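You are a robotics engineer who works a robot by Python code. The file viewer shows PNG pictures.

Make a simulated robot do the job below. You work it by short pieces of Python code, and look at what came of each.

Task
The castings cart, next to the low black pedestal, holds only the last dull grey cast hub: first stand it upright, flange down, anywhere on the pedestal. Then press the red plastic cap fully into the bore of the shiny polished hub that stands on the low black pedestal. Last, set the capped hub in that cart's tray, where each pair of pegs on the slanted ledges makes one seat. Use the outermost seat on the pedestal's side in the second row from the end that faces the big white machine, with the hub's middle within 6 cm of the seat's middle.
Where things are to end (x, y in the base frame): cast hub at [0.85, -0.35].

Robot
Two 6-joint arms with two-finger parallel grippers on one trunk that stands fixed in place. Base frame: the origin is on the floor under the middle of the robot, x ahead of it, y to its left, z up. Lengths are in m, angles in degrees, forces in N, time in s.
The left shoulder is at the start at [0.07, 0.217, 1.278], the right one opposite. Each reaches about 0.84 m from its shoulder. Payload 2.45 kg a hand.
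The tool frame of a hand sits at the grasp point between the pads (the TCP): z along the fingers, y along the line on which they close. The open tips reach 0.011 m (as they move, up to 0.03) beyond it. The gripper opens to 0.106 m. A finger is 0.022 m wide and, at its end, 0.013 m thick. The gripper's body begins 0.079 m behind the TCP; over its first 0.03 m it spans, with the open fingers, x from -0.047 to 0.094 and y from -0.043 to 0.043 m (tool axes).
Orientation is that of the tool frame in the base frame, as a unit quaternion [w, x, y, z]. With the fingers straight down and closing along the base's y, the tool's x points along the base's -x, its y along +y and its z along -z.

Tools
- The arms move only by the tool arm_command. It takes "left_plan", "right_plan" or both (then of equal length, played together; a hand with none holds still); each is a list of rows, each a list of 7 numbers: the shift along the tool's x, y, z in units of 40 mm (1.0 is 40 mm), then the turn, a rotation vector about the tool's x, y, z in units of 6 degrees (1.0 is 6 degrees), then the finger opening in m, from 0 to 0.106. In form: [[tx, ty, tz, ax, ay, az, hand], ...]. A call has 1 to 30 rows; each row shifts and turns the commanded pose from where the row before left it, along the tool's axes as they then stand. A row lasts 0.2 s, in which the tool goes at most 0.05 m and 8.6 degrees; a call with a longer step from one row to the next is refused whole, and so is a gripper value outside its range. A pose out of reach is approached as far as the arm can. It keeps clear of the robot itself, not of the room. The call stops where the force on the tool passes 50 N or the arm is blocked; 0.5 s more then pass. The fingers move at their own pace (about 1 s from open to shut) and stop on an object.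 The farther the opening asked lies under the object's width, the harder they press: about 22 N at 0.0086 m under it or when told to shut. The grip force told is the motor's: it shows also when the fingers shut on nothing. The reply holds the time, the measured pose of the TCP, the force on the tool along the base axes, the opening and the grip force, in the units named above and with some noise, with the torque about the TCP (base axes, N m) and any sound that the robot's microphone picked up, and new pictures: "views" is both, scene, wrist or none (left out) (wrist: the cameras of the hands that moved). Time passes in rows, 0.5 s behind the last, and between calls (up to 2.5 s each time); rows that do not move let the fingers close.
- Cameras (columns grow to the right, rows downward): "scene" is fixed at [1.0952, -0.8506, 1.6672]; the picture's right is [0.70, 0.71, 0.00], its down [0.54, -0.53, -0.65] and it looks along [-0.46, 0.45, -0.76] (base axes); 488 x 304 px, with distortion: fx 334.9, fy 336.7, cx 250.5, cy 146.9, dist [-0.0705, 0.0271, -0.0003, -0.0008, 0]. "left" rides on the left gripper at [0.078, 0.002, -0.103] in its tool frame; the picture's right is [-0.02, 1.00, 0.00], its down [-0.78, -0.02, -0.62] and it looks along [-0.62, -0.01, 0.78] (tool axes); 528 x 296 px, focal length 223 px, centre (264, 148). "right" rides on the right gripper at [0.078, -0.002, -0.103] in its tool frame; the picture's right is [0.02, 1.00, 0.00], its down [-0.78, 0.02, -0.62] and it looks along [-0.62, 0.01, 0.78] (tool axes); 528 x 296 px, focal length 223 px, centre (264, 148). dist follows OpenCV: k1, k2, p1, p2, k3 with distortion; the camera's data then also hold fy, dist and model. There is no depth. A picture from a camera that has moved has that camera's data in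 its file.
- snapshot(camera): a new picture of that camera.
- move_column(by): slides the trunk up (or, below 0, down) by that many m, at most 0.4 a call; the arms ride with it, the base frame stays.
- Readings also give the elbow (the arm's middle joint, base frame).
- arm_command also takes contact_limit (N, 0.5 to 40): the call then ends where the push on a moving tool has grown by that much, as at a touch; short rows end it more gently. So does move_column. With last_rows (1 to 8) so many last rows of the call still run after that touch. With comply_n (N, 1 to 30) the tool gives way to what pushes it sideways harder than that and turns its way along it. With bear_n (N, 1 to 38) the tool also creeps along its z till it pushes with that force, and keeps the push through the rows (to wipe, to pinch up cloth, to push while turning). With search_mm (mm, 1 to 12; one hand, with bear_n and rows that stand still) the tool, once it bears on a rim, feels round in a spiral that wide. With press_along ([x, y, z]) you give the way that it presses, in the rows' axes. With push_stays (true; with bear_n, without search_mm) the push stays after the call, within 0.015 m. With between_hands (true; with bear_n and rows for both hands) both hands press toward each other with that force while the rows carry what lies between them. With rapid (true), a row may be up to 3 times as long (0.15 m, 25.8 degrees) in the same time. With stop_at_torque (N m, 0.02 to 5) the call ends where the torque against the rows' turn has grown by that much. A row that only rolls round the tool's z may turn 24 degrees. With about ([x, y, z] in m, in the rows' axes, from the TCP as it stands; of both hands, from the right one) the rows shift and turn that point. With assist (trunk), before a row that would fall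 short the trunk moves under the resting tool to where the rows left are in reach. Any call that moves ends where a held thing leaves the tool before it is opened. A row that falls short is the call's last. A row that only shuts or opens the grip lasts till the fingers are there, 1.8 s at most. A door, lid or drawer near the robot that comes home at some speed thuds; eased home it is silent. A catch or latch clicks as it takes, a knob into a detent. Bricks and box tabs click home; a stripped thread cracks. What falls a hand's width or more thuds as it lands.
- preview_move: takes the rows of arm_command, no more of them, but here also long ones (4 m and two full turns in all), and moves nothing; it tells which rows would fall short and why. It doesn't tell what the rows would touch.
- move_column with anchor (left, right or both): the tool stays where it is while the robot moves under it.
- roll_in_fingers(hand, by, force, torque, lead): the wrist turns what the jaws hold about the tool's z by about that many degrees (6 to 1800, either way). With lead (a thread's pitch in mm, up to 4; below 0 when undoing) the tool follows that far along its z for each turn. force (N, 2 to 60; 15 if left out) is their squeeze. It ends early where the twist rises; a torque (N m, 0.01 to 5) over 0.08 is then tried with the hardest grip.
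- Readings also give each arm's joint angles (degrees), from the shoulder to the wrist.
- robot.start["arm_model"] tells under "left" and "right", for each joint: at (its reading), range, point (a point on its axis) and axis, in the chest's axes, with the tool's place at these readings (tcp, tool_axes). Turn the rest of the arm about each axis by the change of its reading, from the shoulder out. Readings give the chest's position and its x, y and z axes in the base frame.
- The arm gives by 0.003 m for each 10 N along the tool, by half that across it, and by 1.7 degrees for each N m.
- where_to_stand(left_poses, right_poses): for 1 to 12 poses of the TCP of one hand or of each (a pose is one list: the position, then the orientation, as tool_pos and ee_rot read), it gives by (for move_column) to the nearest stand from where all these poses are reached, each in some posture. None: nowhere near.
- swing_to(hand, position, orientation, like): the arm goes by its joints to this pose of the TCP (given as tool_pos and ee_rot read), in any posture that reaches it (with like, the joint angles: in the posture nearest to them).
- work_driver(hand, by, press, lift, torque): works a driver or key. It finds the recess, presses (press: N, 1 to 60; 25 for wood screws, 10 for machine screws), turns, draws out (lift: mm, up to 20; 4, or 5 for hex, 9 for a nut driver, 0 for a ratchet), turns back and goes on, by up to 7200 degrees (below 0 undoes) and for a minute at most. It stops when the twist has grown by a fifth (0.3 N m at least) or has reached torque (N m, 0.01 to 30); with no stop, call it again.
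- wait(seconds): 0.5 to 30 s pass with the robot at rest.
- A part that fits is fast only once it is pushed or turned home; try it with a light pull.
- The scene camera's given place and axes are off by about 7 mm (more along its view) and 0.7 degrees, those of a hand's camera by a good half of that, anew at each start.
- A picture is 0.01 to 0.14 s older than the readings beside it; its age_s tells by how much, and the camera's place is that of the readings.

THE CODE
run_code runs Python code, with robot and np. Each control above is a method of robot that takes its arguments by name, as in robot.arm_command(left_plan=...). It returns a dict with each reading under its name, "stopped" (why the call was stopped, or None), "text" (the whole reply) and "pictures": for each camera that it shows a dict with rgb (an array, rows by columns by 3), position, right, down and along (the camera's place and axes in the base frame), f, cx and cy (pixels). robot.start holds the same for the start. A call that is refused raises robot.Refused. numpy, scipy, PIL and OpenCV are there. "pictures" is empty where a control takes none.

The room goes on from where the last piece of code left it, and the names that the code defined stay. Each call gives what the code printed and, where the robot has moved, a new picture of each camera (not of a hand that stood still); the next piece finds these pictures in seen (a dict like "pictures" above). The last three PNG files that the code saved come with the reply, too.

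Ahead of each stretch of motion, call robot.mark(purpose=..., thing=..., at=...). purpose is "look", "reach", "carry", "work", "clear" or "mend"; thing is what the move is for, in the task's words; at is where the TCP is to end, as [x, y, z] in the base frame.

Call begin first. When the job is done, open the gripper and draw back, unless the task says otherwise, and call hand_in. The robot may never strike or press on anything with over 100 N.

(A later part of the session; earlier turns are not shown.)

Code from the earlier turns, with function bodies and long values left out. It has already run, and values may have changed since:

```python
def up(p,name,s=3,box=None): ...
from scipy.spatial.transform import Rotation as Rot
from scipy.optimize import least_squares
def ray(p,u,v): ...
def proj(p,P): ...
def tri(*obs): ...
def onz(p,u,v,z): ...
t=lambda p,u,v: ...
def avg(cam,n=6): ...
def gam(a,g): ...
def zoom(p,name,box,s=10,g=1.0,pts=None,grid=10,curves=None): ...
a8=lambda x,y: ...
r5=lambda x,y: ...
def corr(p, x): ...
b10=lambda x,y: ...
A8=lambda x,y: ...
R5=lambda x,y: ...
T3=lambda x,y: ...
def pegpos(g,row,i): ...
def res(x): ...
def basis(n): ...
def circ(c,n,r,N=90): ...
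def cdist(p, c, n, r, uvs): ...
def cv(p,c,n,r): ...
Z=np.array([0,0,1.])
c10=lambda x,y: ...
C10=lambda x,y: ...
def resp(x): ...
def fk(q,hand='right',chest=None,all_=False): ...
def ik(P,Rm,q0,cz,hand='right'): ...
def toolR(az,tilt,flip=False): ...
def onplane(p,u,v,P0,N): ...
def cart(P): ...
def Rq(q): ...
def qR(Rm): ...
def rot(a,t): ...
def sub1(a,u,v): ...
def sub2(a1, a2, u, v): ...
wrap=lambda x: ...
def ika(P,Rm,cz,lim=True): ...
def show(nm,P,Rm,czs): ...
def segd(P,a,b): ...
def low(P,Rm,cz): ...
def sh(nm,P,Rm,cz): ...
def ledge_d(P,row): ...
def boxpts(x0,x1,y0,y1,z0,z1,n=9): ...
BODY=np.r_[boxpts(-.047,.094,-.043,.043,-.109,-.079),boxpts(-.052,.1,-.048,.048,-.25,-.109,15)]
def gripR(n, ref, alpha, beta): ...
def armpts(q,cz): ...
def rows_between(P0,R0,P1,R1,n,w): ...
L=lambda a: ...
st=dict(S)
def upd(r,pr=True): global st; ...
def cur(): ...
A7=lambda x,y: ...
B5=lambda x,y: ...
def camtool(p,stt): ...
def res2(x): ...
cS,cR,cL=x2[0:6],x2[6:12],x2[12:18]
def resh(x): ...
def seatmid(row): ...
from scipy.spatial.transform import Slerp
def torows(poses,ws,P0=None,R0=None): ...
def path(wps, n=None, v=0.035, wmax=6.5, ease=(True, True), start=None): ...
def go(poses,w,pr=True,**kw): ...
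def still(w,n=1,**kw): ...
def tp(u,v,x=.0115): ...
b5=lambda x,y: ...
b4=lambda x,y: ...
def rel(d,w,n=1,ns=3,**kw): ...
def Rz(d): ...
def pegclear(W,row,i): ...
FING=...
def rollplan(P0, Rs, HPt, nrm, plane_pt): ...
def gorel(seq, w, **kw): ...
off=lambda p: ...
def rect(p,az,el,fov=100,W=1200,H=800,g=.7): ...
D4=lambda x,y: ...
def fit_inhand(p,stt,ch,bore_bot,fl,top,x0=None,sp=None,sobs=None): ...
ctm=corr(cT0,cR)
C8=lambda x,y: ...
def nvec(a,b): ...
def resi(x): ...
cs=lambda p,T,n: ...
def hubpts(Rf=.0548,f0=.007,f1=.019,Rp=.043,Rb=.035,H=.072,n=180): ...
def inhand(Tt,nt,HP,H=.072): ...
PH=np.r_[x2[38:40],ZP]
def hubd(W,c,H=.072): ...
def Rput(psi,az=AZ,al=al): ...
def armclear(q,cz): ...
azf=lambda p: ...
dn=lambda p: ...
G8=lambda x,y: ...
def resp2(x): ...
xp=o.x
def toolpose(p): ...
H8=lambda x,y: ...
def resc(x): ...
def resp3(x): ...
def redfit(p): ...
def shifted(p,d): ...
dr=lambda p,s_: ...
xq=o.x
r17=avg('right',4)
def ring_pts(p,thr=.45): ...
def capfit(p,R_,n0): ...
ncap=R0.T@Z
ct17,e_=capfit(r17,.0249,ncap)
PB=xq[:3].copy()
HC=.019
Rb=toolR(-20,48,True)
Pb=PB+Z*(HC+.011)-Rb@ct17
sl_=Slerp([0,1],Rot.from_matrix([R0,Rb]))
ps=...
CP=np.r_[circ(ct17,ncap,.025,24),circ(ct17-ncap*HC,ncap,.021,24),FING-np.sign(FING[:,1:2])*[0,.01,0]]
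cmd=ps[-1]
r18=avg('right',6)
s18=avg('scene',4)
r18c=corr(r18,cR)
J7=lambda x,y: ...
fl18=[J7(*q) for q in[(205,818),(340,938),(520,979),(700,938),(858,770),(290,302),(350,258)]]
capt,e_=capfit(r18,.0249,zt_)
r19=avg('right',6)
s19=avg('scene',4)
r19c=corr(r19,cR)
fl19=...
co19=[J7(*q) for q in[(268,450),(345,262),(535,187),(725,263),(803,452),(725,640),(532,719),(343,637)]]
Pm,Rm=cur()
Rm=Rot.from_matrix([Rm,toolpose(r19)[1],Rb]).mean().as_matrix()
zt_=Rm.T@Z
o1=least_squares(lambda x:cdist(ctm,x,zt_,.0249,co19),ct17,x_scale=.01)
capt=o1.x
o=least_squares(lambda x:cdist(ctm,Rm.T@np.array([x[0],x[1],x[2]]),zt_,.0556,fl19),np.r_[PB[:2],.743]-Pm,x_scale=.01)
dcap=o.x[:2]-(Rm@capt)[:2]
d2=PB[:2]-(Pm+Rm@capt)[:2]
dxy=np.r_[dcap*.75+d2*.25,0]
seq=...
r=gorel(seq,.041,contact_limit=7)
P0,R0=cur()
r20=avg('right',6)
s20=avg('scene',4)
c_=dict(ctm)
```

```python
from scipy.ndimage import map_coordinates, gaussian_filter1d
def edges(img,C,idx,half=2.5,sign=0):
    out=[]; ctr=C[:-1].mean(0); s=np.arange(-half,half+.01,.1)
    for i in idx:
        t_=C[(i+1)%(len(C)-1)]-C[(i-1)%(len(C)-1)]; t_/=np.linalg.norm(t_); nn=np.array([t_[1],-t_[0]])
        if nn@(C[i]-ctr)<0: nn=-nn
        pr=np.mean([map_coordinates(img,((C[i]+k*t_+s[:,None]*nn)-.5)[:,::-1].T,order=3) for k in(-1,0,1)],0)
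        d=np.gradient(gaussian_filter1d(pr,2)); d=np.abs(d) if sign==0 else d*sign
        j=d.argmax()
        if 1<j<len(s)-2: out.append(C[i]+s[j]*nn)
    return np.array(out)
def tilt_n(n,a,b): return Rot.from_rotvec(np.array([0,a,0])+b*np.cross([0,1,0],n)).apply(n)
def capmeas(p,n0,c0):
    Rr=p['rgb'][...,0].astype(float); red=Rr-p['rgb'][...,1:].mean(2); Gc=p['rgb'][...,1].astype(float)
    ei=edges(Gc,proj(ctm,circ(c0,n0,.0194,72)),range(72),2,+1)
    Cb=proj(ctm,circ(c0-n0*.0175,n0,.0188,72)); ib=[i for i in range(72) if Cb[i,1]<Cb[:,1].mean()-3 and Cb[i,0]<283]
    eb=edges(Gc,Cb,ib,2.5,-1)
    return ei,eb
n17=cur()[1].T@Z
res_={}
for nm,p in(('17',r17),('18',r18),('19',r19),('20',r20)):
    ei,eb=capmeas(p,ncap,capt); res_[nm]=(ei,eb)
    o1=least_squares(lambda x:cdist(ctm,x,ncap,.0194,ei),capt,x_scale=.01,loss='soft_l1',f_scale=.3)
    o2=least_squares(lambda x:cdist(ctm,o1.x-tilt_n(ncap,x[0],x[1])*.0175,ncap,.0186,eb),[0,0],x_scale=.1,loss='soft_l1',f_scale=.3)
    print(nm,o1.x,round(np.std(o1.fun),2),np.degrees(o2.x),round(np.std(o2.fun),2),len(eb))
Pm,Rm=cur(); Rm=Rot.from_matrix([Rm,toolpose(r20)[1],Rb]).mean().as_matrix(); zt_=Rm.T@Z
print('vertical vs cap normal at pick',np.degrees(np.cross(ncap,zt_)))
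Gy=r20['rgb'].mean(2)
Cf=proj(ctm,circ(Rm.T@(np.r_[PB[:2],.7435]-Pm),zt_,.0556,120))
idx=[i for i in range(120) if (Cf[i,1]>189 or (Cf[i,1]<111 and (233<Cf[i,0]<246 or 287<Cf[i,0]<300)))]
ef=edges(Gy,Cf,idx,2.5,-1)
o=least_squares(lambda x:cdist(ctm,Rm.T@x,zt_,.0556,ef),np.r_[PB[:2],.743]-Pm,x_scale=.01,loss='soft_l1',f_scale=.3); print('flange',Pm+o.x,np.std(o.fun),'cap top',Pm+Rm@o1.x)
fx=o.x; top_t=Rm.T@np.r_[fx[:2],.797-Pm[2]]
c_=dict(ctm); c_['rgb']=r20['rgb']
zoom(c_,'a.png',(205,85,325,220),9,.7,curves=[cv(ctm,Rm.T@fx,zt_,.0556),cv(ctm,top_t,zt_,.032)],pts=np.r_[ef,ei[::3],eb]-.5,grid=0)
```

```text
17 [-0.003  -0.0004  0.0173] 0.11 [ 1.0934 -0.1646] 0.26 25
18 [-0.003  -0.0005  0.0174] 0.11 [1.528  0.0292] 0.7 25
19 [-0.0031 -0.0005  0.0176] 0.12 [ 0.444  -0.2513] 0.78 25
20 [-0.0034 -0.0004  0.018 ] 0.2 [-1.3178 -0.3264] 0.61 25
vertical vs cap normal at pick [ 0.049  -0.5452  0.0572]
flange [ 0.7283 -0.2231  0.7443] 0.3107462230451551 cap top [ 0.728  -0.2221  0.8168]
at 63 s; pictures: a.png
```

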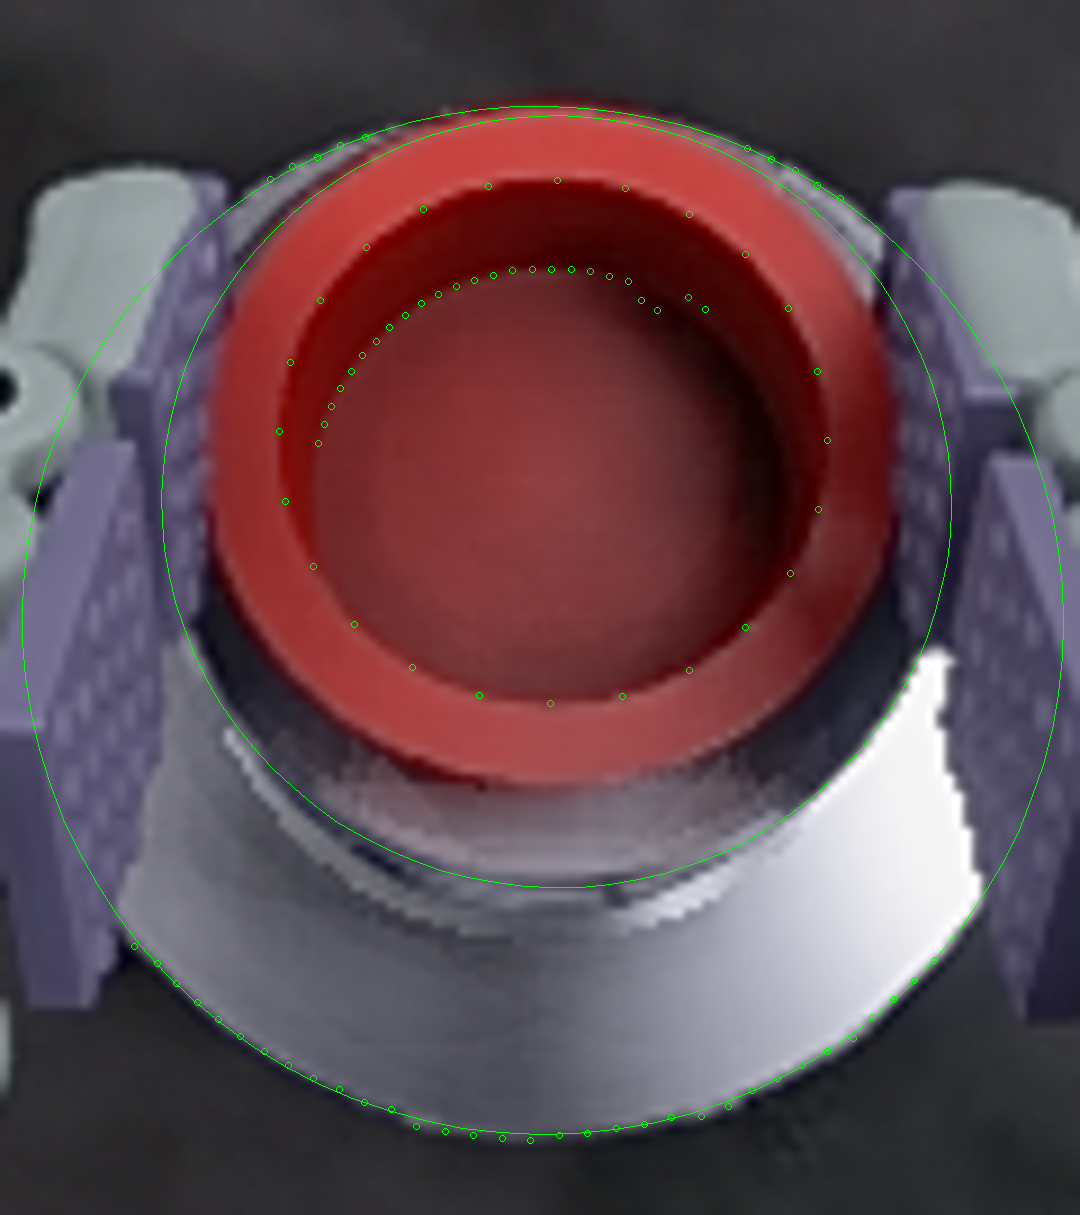

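```python
fw=np.array([np.cos(np.radians(-20)),np.sin(np.radians(-20)),0]); rt=np.cross(fw,Z)
dxy=fw*.0014+rt*.0008
Pm0=Pm.copy()
seq=[(Pm,Rm),(Pm+Z*.001+dxy*.6,Rm),(Pm+Z*.0005+dxy,Rm)]+[(Pm+dxy-Z*z,Rm) for z in np.arange(.001,.0151,.0014)]
robot.mark(purpose='work',thing='red plastic cap',at=L(Pm+dxy-Z*.011))
r=gorel(seq,.041,contact_limit=8)
def capreport():
    global ei,eb
    p=avg('right',6); Pm,Rm=cur(); Rm=Rot.from_matrix([Rm,toolpose(p)[1]]).mean().as_matrix(); zt_=Rm.T@Z
    ei,eb=capmeas(p,ncap,capt)
    o1=least_squares(lambda x:cdist(ctm,x,ncap,.0194,ei),capt,x_scale=.01,loss='soft_l1',f_scale=.3)
    o2=least_squares(lambda x:cdist(ctm,o1.x-tilt_n(ncap,x[0],x[1])*.0175,ncap,.0186,eb),[0,0],x_scale=.1,loss='soft_l1',f_scale=.3)
    Cf=proj(ctm,circ(Rm.T@(np.r_[PB[:2],.7435]-Pm),zt_,.0556,120))
    idx=[i for i in range(120) if (Cf[i,1]>189 or (Cf[i,1]<111 and (233<Cf[i,0]<246 or 287<Cf[i,0]<300)))]
    ef=edges(p['rgb'].mean(2),Cf,idx,2.5,-1)
    o=least_squares(lambda x:cdist(ctm,Rm.T@x,zt_,.0556,ef),np.r_[PB[:2],.743]-Pm,x_scale=.01,loss='soft_l1',f_scale=.3)
    d=o.x-Rm@o1.x
    print('cap in tool',o1.x,round(np.std(o1.fun),2),'tilt',np.degrees(o2.x),'cap top',Pm+Rm@o1.x,'flange',Pm+o.x,round(np.std(o.fun),2),'fw,rt,z',d@fw,d@rt,d[2])
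    c_=dict(ctm); c_['rgb']=p['rgb']; zoom(c_,'a.png',(205,75,325,220),7,.7,pts=np.r_[ef,ei[::3],eb]-.5,grid=0)
    up(gam(avg('scene',4)['rgb'],.75),'c.png',10,(265,110,365,195))
capreport()
```

```text
t 65.4 stop stopped in row 10 (right hand): the force on the tool changed by as much as was asked; the commanded pose now lies on the row's line, as far along as the tool got P [0.7185, -0.219, 0.8278] q [40.3, -8.6, 0.0, 85.5, -24.0, -79.2, -162.6] F [-0.5, 1.4, 1.7] M [-0.07, -0.03, 0.0] w 0.049 16.8 cz [0.004, 0.0007, 1.0126] elb [0.288, -0.1718, 0.8074] []
cap in tool [-0.0034 -0.0004  0.0181] 0.2 tilt [-1.3563 -0.371 ] cap top [ 0.7293 -0.2225  0.8133] flange [ 0.7287 -0.2219  0.7427] 0.34 fw,rt,z -0.0007642344275026192 -0.00031663646612524227 -0.07064807925138508
at 65 s; pictures: scene, a.png, c.png
```

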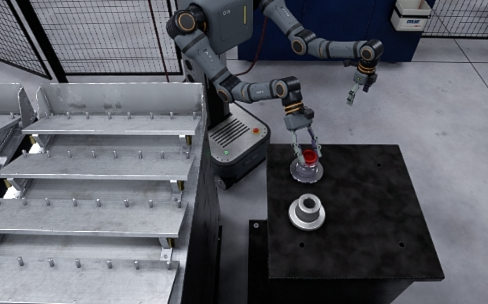

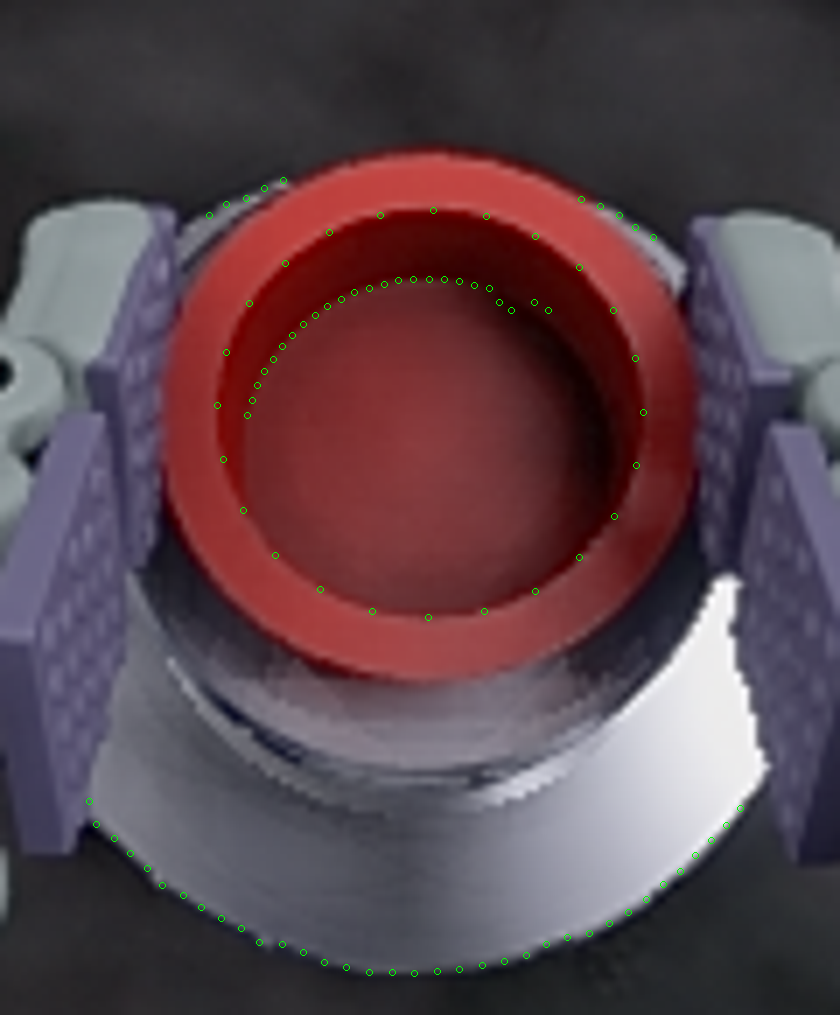

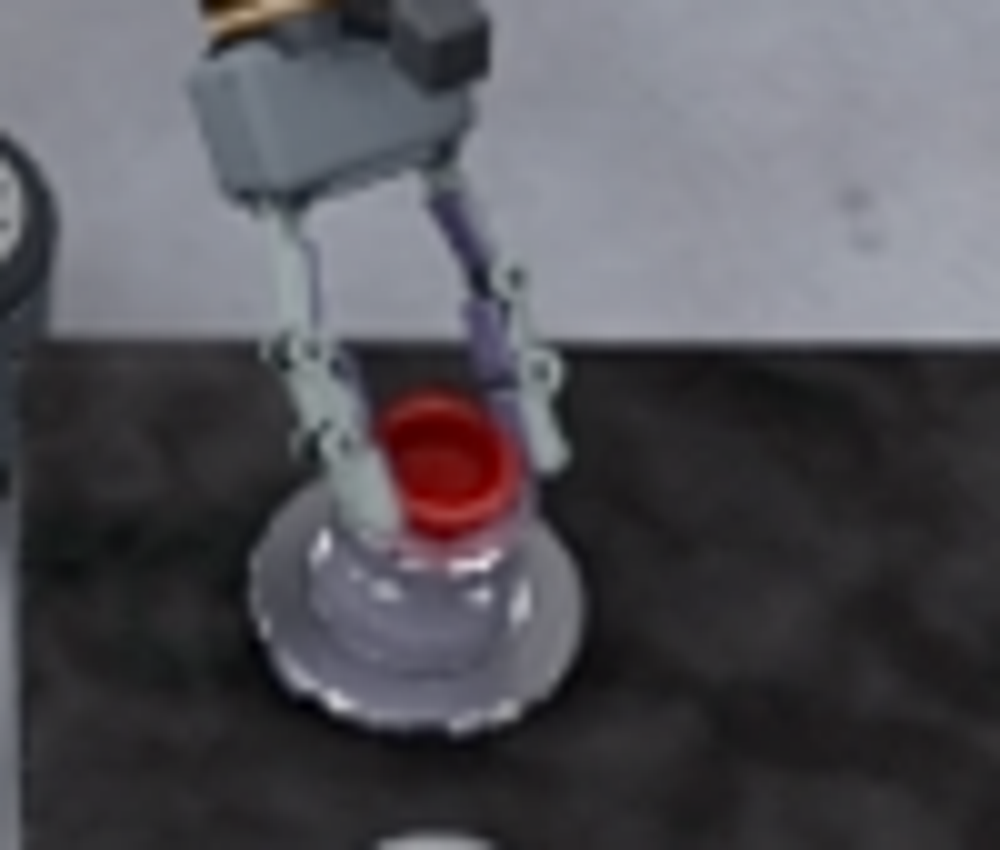

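```python
Pm,Rm=cur()
seq=[(Pm,Rm)]+[(Pm-Z*z,Rm) for z in np.arange(.0015,.0121,.0015)]
r=gorel(seq,.037,contact_limit=14)
print(r['text'].split('right_tool_pos')[1])
capreport()
```

```text
t 67.6 stop stopped in row 8 (right hand): the force on the tool changed by as much as was asked; the commanded pose now lies on the row's line, as far along as the tool got P [0.7184, -0.2189, 0.8277] q [40.2, -8.7, 0.0, 85.6, -24.3, -78.9, -162.8] F [0.1, 1.4, 2.1] M [0.08, -0.09, 0.01] w 0.049 21.7 cz [0.004, 0.0007, 1.0124] elb [0.2828, -0.1713, 0.8092] []
: [0.7184, -0.2189, 0.8277]
right_ee_rot: [0.074, 0.895, -0.158, 0.41]
right_force: [0.1, 1.4, 2.1]
right_moment: [0.08, -0.09, 0.01]
right_width: 0.049
right_grasp_force: 21.7
right_joint angles: [40.2, -8.7, 0.0, 85.6, -24.3, -78.9, -162.8]
right_elbow: [0.2828, -0.1713, 0.8092]
right joints allow a turn about the tool's z of: [330.0, -10.0]
trunk travel left (down, up): [-0.486, 0.454]
chest position: [0.004, 0.0007, 1.0124]
chest axes: [[1.0, 0.0001, -0.0036], [-0.0001, 1.0, -0.0004], [0.0036, 0.0004, 1.0]]
stopped in row 8 (right hand): the force on the tool changed by as much as was asked; the commanded pose now lies on the row's line, as far along as the tool got
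cap in tool [-0.0034 -0.0004  0.0181] 0.2 tilt [-1.7534 -0.8843] cap top [ 0.7293 -0.2224  0.8133] flange [ 0.7289 -0.2222  0.7425] 0.41 fw,rt,z -0.00051722281129741 -0.00010752013698583966 -0.07083598062127477
at 68 s; pictures: scene, a.png, c.png
```

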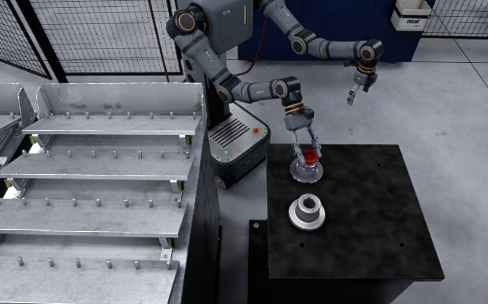

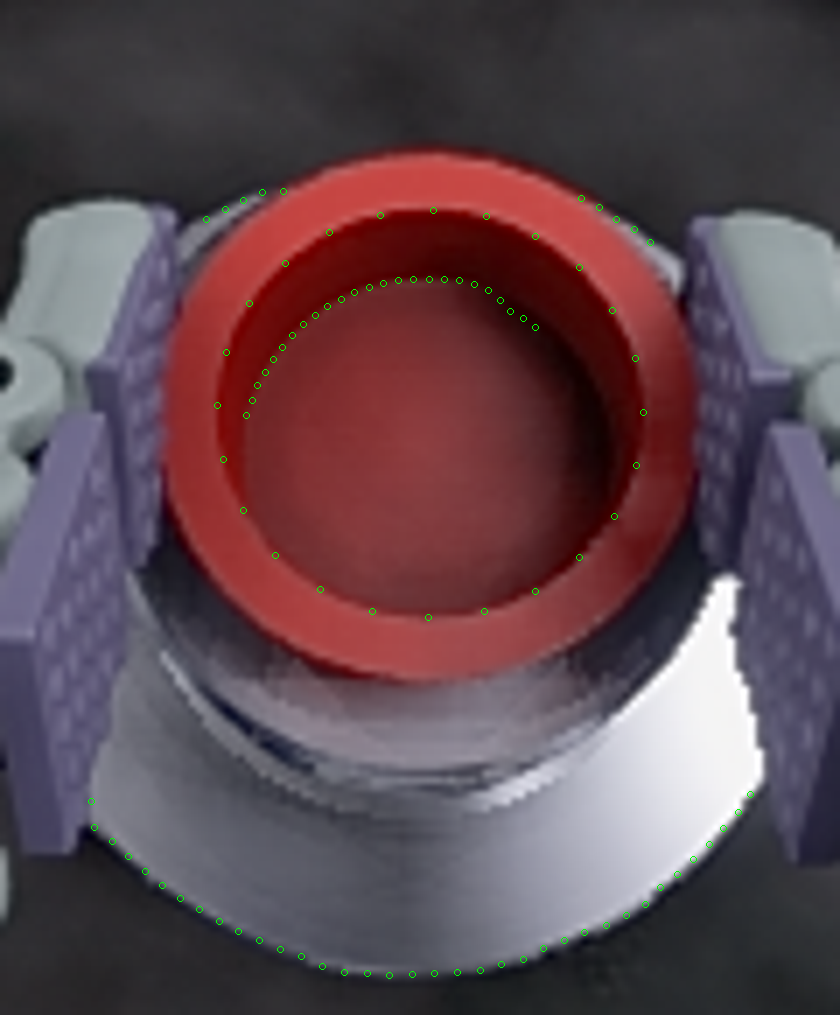

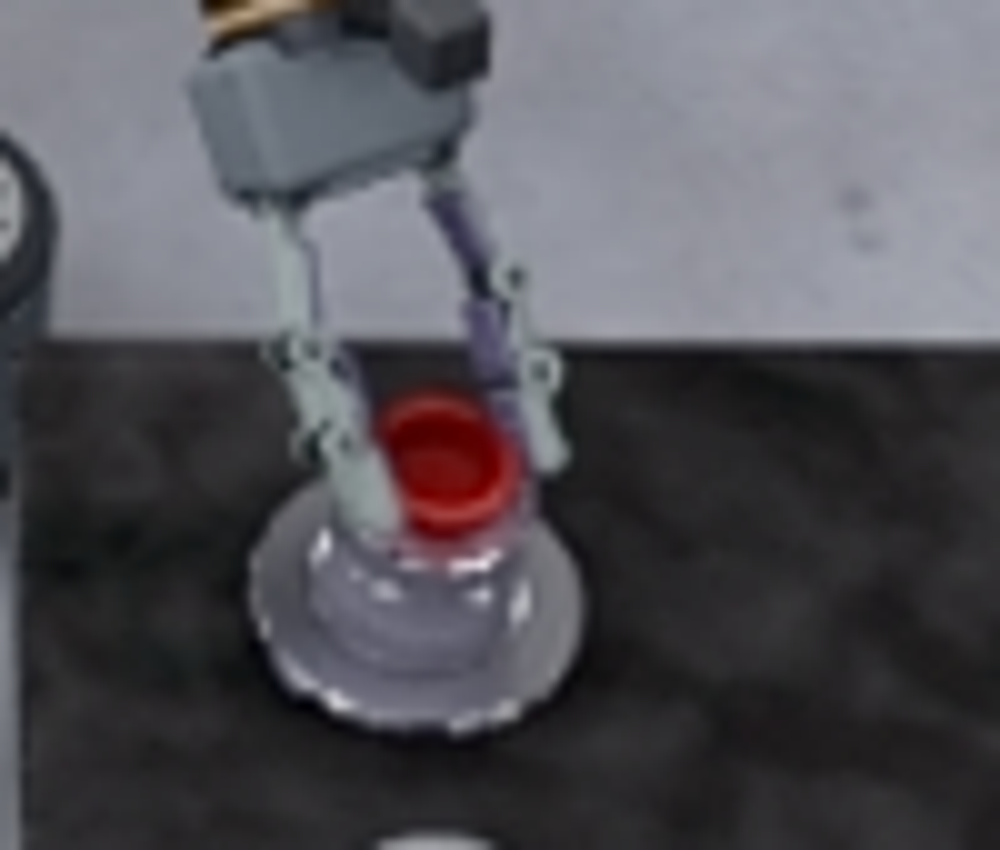

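```python
r=still(.060)
Pm,Rm=cur()
Pp=Pm+Z*.0165-fw*.0018
r=gorel([(Pm,Rm),(Pm+Z*.009-fw*.001,Rm),(Pp,Rm)],.060)
r=still(.032)
def capworld(name='a.png'):
    global ei,eb
    p=avg('right',6); Pm,Rm=cur(); Rm=Rot.from_matrix([Rm,toolpose(p)[1]]).mean().as_matrix(); zt_=Rm.T@Z
    c_=dict(ctm); c_['rgb']=p['rgb']; return c_,Pm,Rm,zt_
c21,Pm,Rm,zt_=capworld()
T_=Rm.T@(np.r_[PB[:2]+[.0005,0],.8133]-Pm)
zoom(c21,'a.png',(205,75,325,220),7,.7,curves=[cv(ctm,T_,zt_,.0249),cv(ctm,T_,zt_,.0194),cv(ctm,T_-zt_*.0707,zt_,.0556)],grid=0)
up(gam(avg('scene',4)['rgb'],.75),'c.png',10,(265,110,365,195))
print('tip edge',Pm+Rm@[-.011,0,.027])
```

```text
t 68.1 stop None P [0.7175, -0.22, 0.8278] q [40.5, -8.5, 0.0, 85.4, -23.6, -79.8, -162.7] F [0.7, -0.3, 2.3] M [-0.04, 0.0, -0.02] w 0.0596 0.1 cz [0.0042, 0.0006, 1.0126] elb [0.2875, -0.1723, 0.8071] []
t 68.9 stop None P [0.7161, -0.2184, 0.8439] q [41.9, -8.7, 0.0, 86.2, -23.6, -81.9, -163.3] F [0.1, -0.2, 0.7] M [0.03, 0.0, 0.0] w 0.0596 0.1 cz [0.0043, 0.0005, 1.0126] elb [0.2869, -0.1731, 0.8155] []
t 69.7 stop None P [0.7159, -0.2204, 0.8445] q [42.1, -8.7, 0.0, 86.0, -23.9, -82.0, -163.3] F [-2.5, -4.6, 2.1] M [-0.14, 0.04, -0.06] w 0.0329 2.0 cz [0.0029, -0.001, 1.0128] elb [0.2897, -0.1727, 0.8146] []
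tip edge [ 0.7279 -0.2248  0.8183]
at 70 s; pictures: scene, right, a.png, c.png
```

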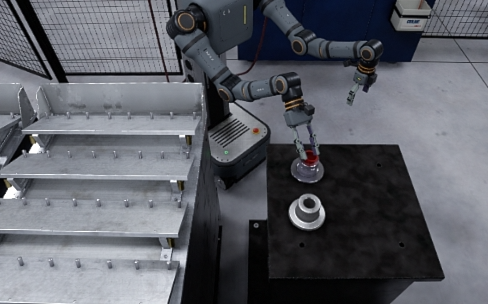

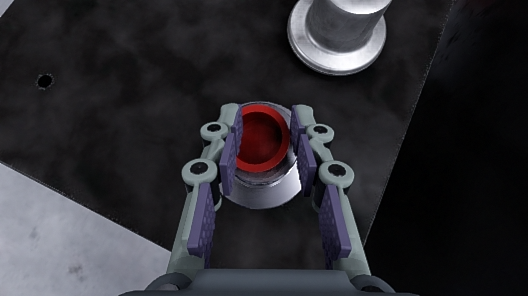

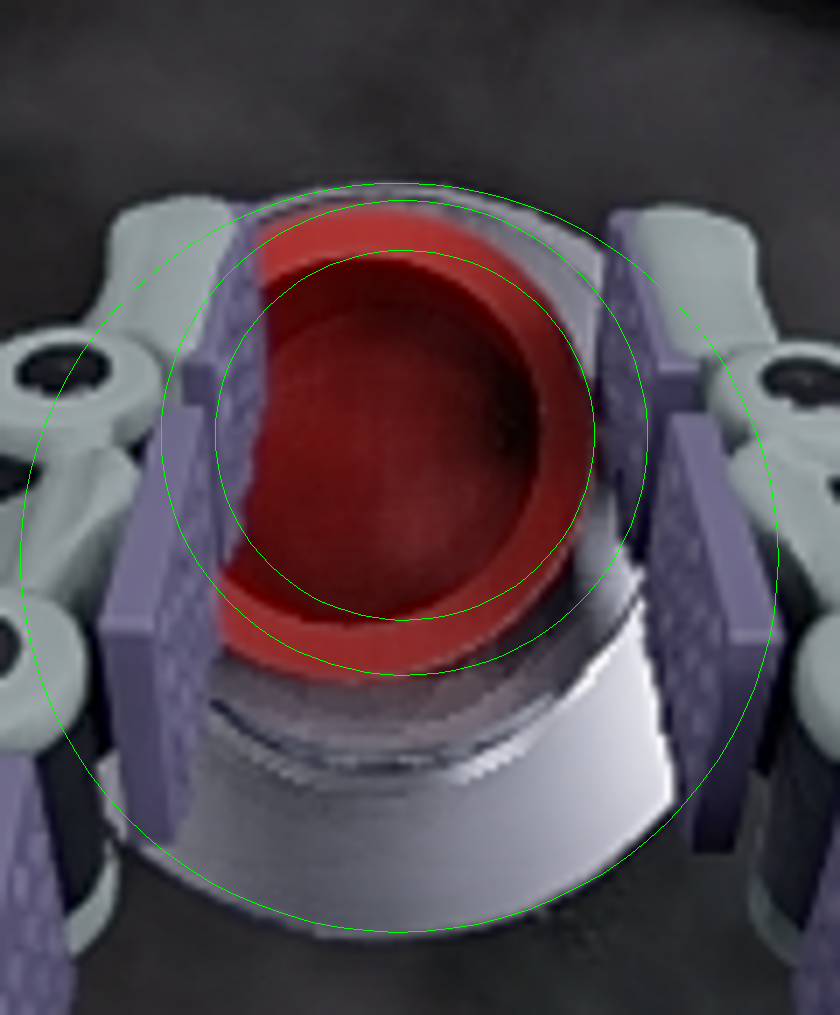

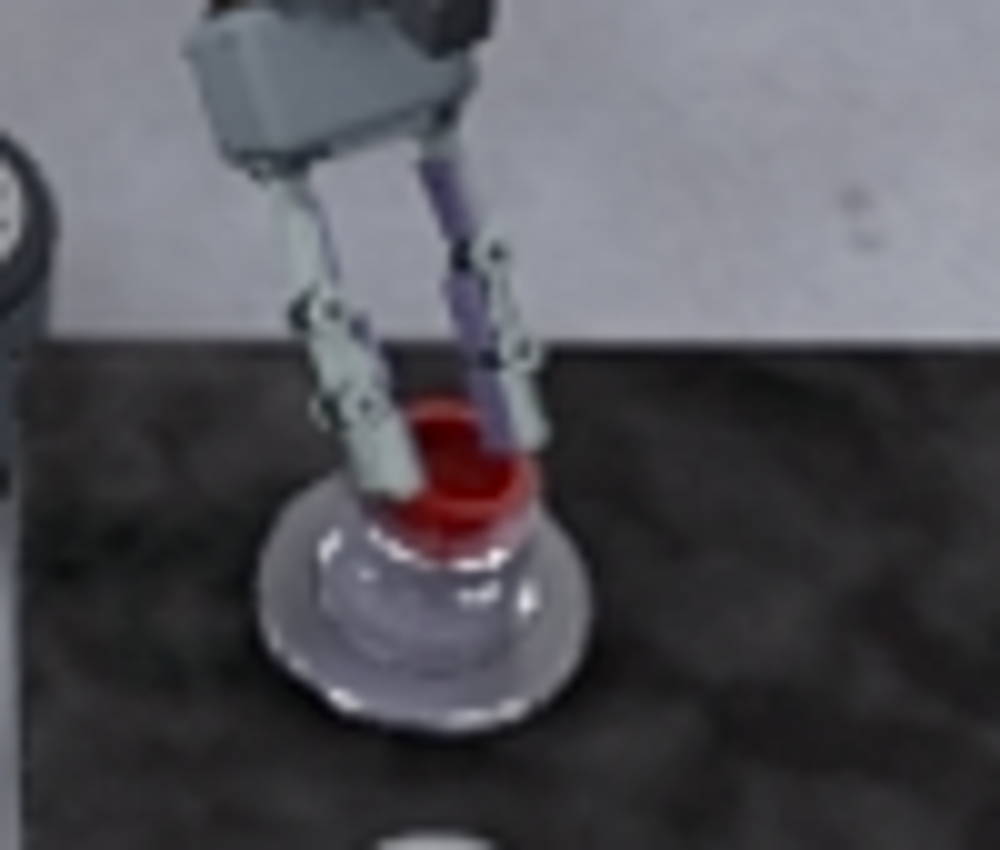

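```python
K7=lambda x,y:(205+x/7,75+y/7)
flp=[K7(*q) for q in[(105,812),(200,890),(290,928),(380,940),(480,925),(580,885),(672,808),(265,208),(385,185),(500,195),(600,240)]]
o=least_squares(lambda x:cdist(ctm,Rm.T@x,zt_,.0556,flp),np.r_[PB[:2],.743]-Pm,x_scale=.01); print('flange',Pm+o.x,o.fun.round(1))
PB[:2]=(Pm+o.x)[:2]
tipE=np.array([-.011,0,.027])
Pq=np.r_[PB[:2],.8183+.007]-Rb@tipE
print(Pq-Pp)
robot.mark(purpose='mend',thing='red plastic cap',at=L(Pq))
r=gorel([(Pp,Rm),(Pp+Z*.005,Rm),(Pq,Rm),(Pq,Rm)],.032)
c22,Pm,Rm,zt_=capworld()
T_=Rm.T@(np.r_[PB[:2],.8133]-Pm)
zoom(c22,'a.png',(205,85,325,220),8,.7,curves=[cv(ctm,T_,zt_,.0249),cv(ctm,T_,zt_,.0194),cv(ctm,T_-zt_*.0707,zt_,.0556)],grid=0)
up(gam(avg('scene',4)['rgb'],.75),'c.png',10,(265,110,365,195))
print('tip edge',Pm+Rm@tipE)
```

```text
flange [ 0.7289 -0.2208  0.7444] [-0.1  0.2  0.4  0.3 -0.2 -0.2 -0.5 -0.7 -0.3  0.5  0.7]
[0.0011 0.003  0.0072]
t 70.6 stop None P [0.7157, -0.2156, 0.8521] q [43.0, -9.3, 0.0, 85.9, -24.6, -82.7, -163.5] F [-0.1, -2.5, 1.2] M [-0.12, 0.0, -0.07] w 0.0323 1.5 cz [0.003, -0.0009, 1.0128] elb [0.2888, -0.1677, 0.8205] []
tip edge [ 0.7278 -0.2201  0.8259]
at 71 s; pictures: scene, right, a.png, c.png
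```

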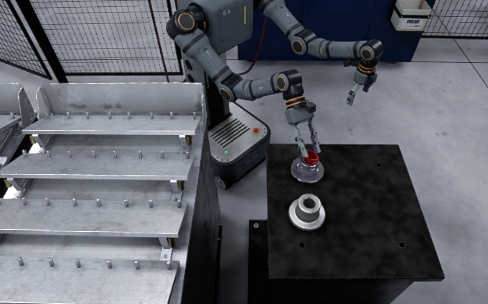

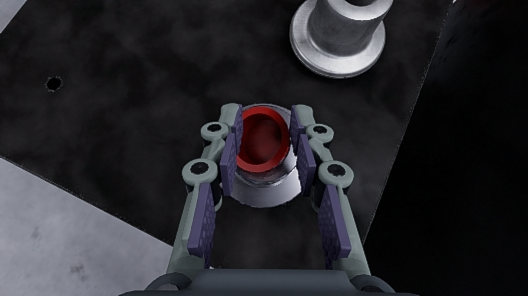

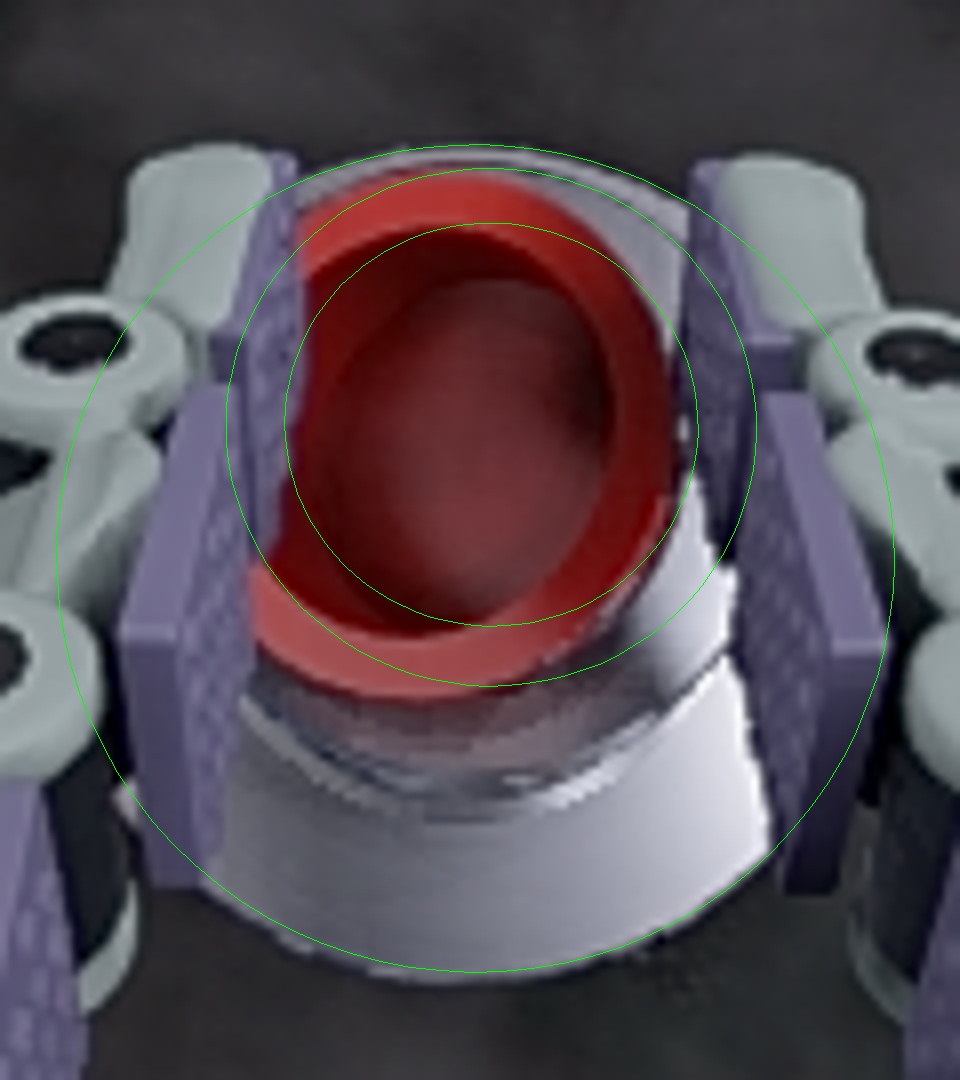

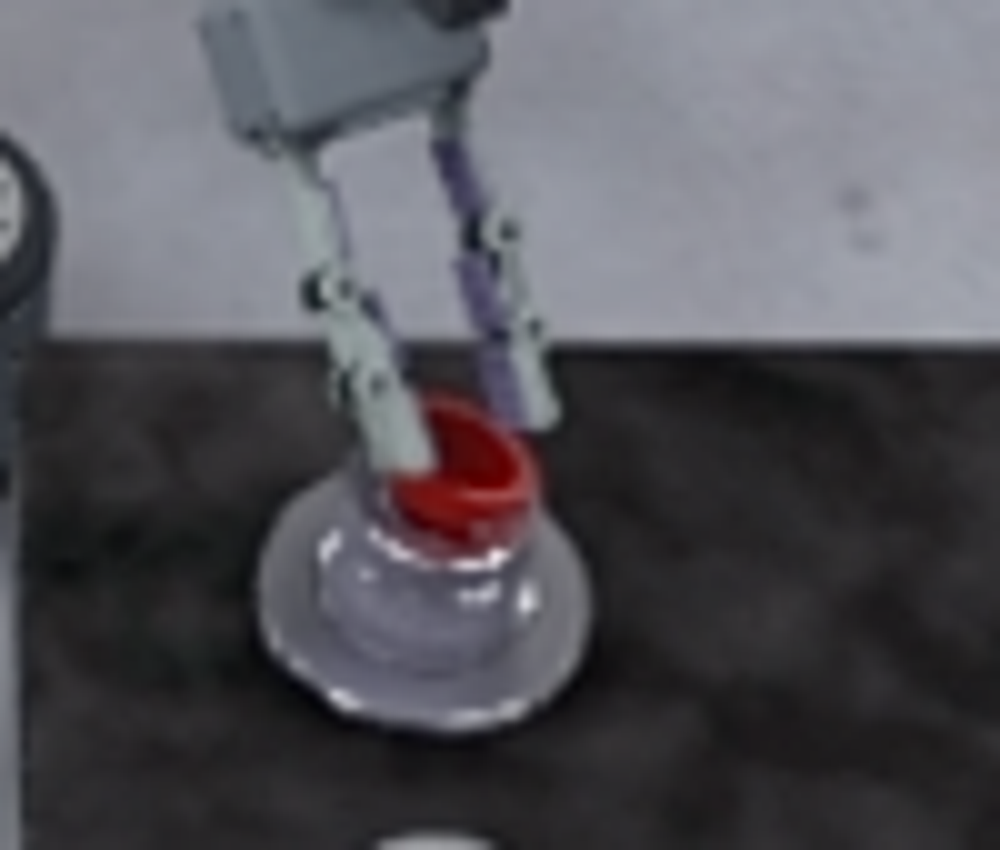

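```python
r=still(.062)
c23,Pm,Rm,zt_=capworld()
T_=Rm.T@(np.r_[PB[:2],.8133]-Pm)
zoom(c23,'a.png',(205,85,325,220),8,.7,curves=[cv(ctm,T_,zt_,.0249),cv(ctm,T_,zt_,.0194),cv(ctm,T_-zt_*.0707,zt_,.0556)],grid=0)
up(gam(avg('scene',4)['rgb'],.75),'c.png',10,(265,110,365,195))
```

```text
t 71.3 stop None P [0.7186, -0.2142, 0.8516] q [43.0, -9.6, 0.0, 85.6, -24.9, -82.5, -163.4] F [-0.5, 0.8, -0.2] M [-0.02, 0.02, 0.03] w 0.0624 0.2 cz [0.0034, -0.0005, 1.0127] elb [0.2902, -0.1669, 0.82] []
at 71 s; pictures: scene, right, a.png, c.png
```

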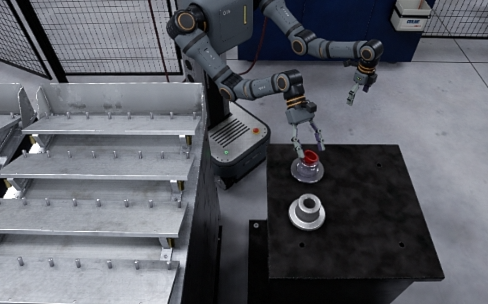

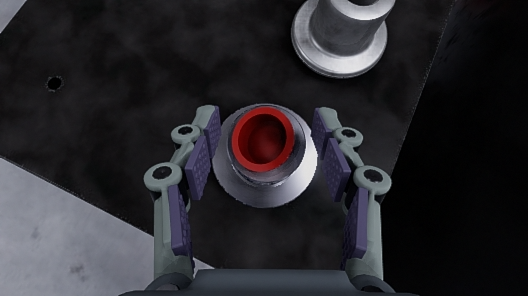

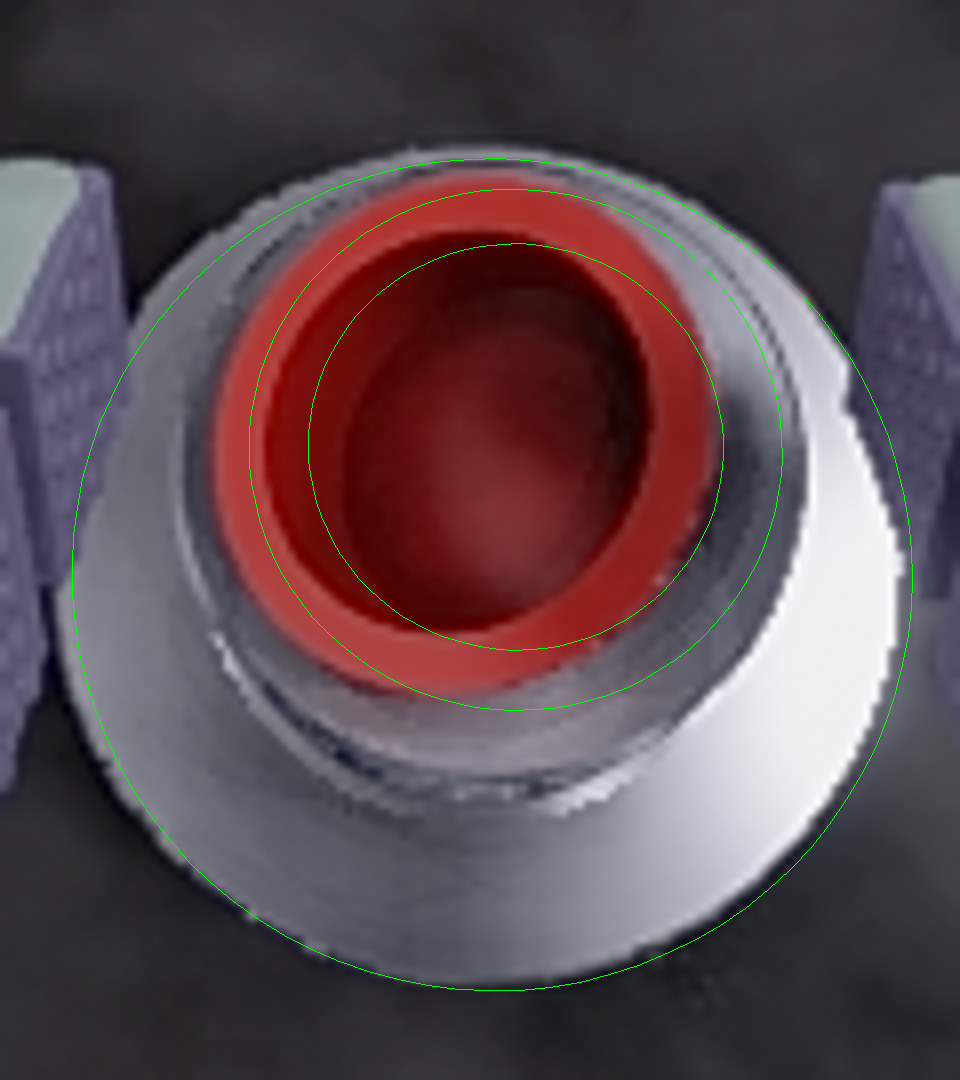

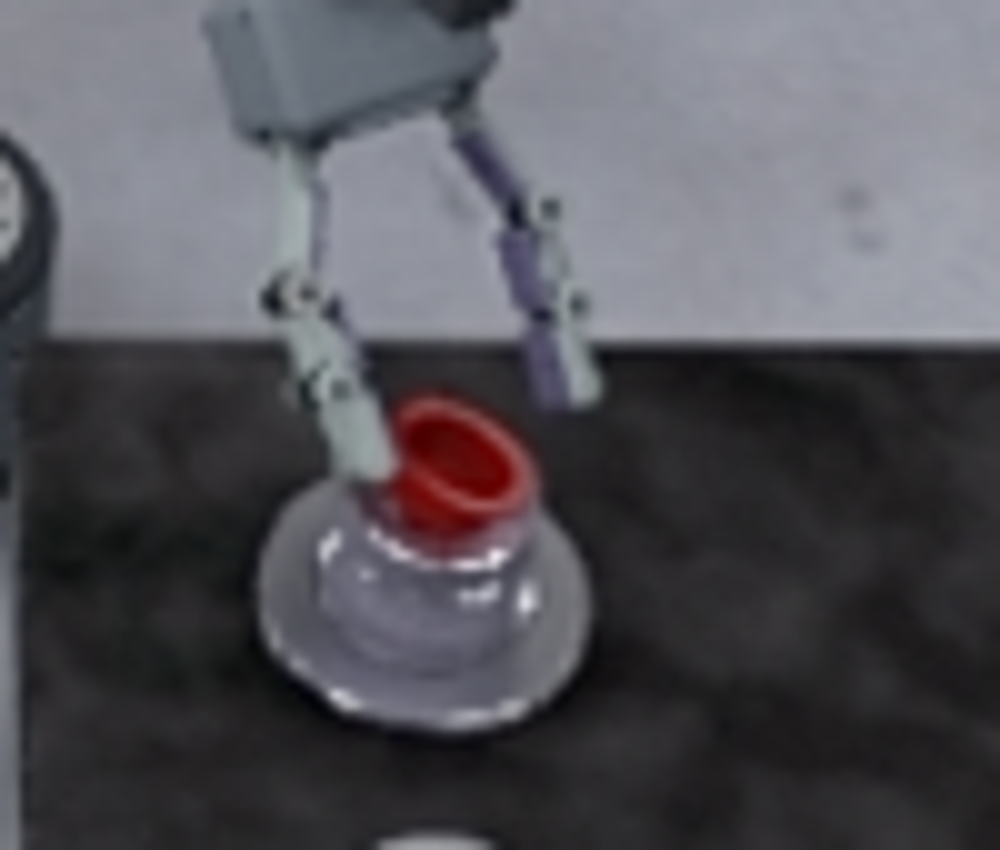

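```python
M8=lambda x,y:(205+x/8,85+y/8)
o23=[M8(*q) for q in[(215,440),(262,300),(370,203),(490,175),(610,208),(690,305),(718,420),(680,555),(580,655),(440,696),(320,662),(240,565)]]
i23=[M8(*q) for q in[(264,445),(300,330),(385,252),(485,231),(570,255),(630,320),(651,420),(620,525),(545,603),(440,632),(345,605),(283,535)]]
b23=[M8(*q) for q in[(343,470),(365,385),(430,315),(510,285),(355,560),(385,605)]]
f23=[M8(*q) for q in[(58,600),(105,780),(250,920),(470,982),(680,940),(840,790),(903,570),(830,335),(680,195),(480,145),(290,185),(140,315)]]
t23=[M8(*q) for q in[(178,470),(235,290),(480,167),(700,250),(806,470),(730,670),(500,775),(270,680)]]
oF=least_squares(lambda x:np.r_[cdist(ctm,Rm.T@x[:3],zt_,.0556,f23),cdist(ctm,Rm.T@np.r_[x[:2],x[3]],zt_,.032,t23)*.5],np.r_[np.r_[PB[:2],.743]-Pm,.797-Pm[2]],x_scale=.01); hubc=np.r_[oF.x[:2],oF.x[3]]; print('hub',Pm+oF.x[:3],Pm[2]+oF.x[3],np.std(oF.fun))
def nn_(x): v=Z+fw*x[3]+rt*x[4]; return v/np.linalg.norm(v)
def rc_(x):
    c=Rm.T@x[:3]; n=Rm.T@nn_(x); return np.r_[cdist(ctm,c,n,.0249,o23),cdist(ctm,c,n,.0194,i23),cdist(ctm,c-n*.0175,n,.0186,b23)*.6]
o=least_squares(rc_,np.r_[hubc+Z*.014,0,-.3],x_scale=[.01]*3+[.1]*2); n23=nn_(o.x); d=o.x[:3]-hubc
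print('cap top rel bore fw,rt,z',d@fw,d@rt,d[2],'tilt',np.degrees(np.arccos(n23[2])),'dir',n23@fw,n23@rt,np.std(o.fun))
B_=circ(d-n23*.019,n23,.0203,24); print(np.c_[B_@fw,B_@rt,B_[:,2],np.hypot(B_[:,0],B_[:,1])][::2]*1000)
T2=circ(d,n23,.0249,72); i=T2[:,2].argmax(); print('high',T2[i]@fw,T2[i]@rt,T2[i,2],'low',T2[:,2].min())
print('tips rel bore',(Rm@tipE-hubc)@fw,(Rm@tipE-hubc)@rt,(Rm@tipE-hubc)[2])
cap23=d.copy()
```

```text
hub [ 0.7304 -0.2193  0.7454] 0.7981930361741719 0.36423672865720413
cap top rel bore fw,rt,z 0.0005458252735321982 -0.004115891214754577 0.014871794773599407 tilt 19.901478095686503 dir 0.012060687502436709 -0.3401900819377053 0.2862933679408308
[[-18.5856   9.2276  -0.2619  20.7503]
 [-12.3541  17.209    2.5458  21.1843]
 [ -2.7274  21.2084   3.8693  21.3831]
 [  7.7149  20.1541   3.3539  21.5802]
 [ 16.1749  14.3286   1.1377  21.6087]
 [ 20.3856   5.2928  -2.1854  21.0615]
 [ 19.2189  -4.5321  -5.7251  19.7461]
 [ 12.9874 -12.5136  -8.5328  18.035 ]
 [  3.3607 -16.513   -9.8563  16.8515]
 [ -7.0816 -15.4586  -9.3409  17.0035]
 [-15.5415  -9.6331  -7.1247  18.2849]
 [-19.7523  -0.5973  -3.8016  19.7613]
 [-18.5856   9.2276  -0.2619  20.7503]]
high -0.0010283419751718726 0.019245463362051053 0.023344050070146484 low 0.006399539477052331
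tips rel bore 8.358559183169686e-05 -0.0006147138808416378 0.027241971207156157
at 71 s; pictures: none, as the robot has not moved
```

```python
PB=Pm+hubc
Pm,Rm=cur()
Pa=Pm+Z*.0055-rt*.0019
robot.mark(purpose='mend',thing='red plastic cap',at=L(Pa-Z*.013+rt*.005))
r=gorel([(Pm,Rm),(Pm+Z*.004,Rm),(Pa,Rm),(Pa,Rm),(Pa,Rm),(Pa,Rm)],[.062,.062,.036,.036,.036])
if st['right_width']>.038: r=still(.036)
seq=[(Pa,Rm),(Pa-Z*.003,Rm),(Pa-Z*.005,Rm)]+[(Pa-Z*(.005+.0085*s)+rt*.005*s,Rm) for s in np.linspace(0,1,7)[1:]]
r=gorel(seq,.036,contact_limit=8); cmd=seq[-1]
c24,Pm,Rm,zt_=capworld()
print('tips rel bore',(Pm+Rm@tipE-PB)@fw,(Pm+Rm@tipE-PB)@rt,(Pm+Rm@tipE-PB)[2]-.0045)
T_=Rm.T@(PB+Z*.015-Pm)
zoom(c24,'a.png',(205,85,325,220),8,.7,curves=[cv(ctm,T_,zt_,.0249),cv(ctm,T_,zt_,.0194),cv(ctm,T_-zt_*.068,zt_,.0556)],grid=0)
up(gam(avg('scene',4)['rgb'],.75),'c.png',10,(265,110,365,195))
```

```text
t 73.2 stop None P [0.718, -0.2144, 0.8557] q [43.7, -9.6, 0.0, 85.4, -24.7, -82.8, -163.2] F [0.3, -0.7, 0.4] M [0.03, 0.04, -0.04] w 0.0363 0.0 cz [0.0034, -0.0005, 1.0127] elb [0.2901, -0.1667, 0.8224] []
t 75.3 stop None P [0.7155, -0.2175, 0.8413] q [41.7, -9.0, 0.0, 86.2, -24.1, -81.6, -163.1] F [0.0, 0.4, 0.0] M [0.03, -0.03, -0.01] w 0.0363 0.2 cz [0.0034, -0.0005, 1.0127] elb [0.2851, -0.1701, 0.8147] []
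tips rel bore -0.00164709736173226 0.003354311141850611 0.012468227814357583
at 75 s; pictures: scene, right, a.png, c.png
```

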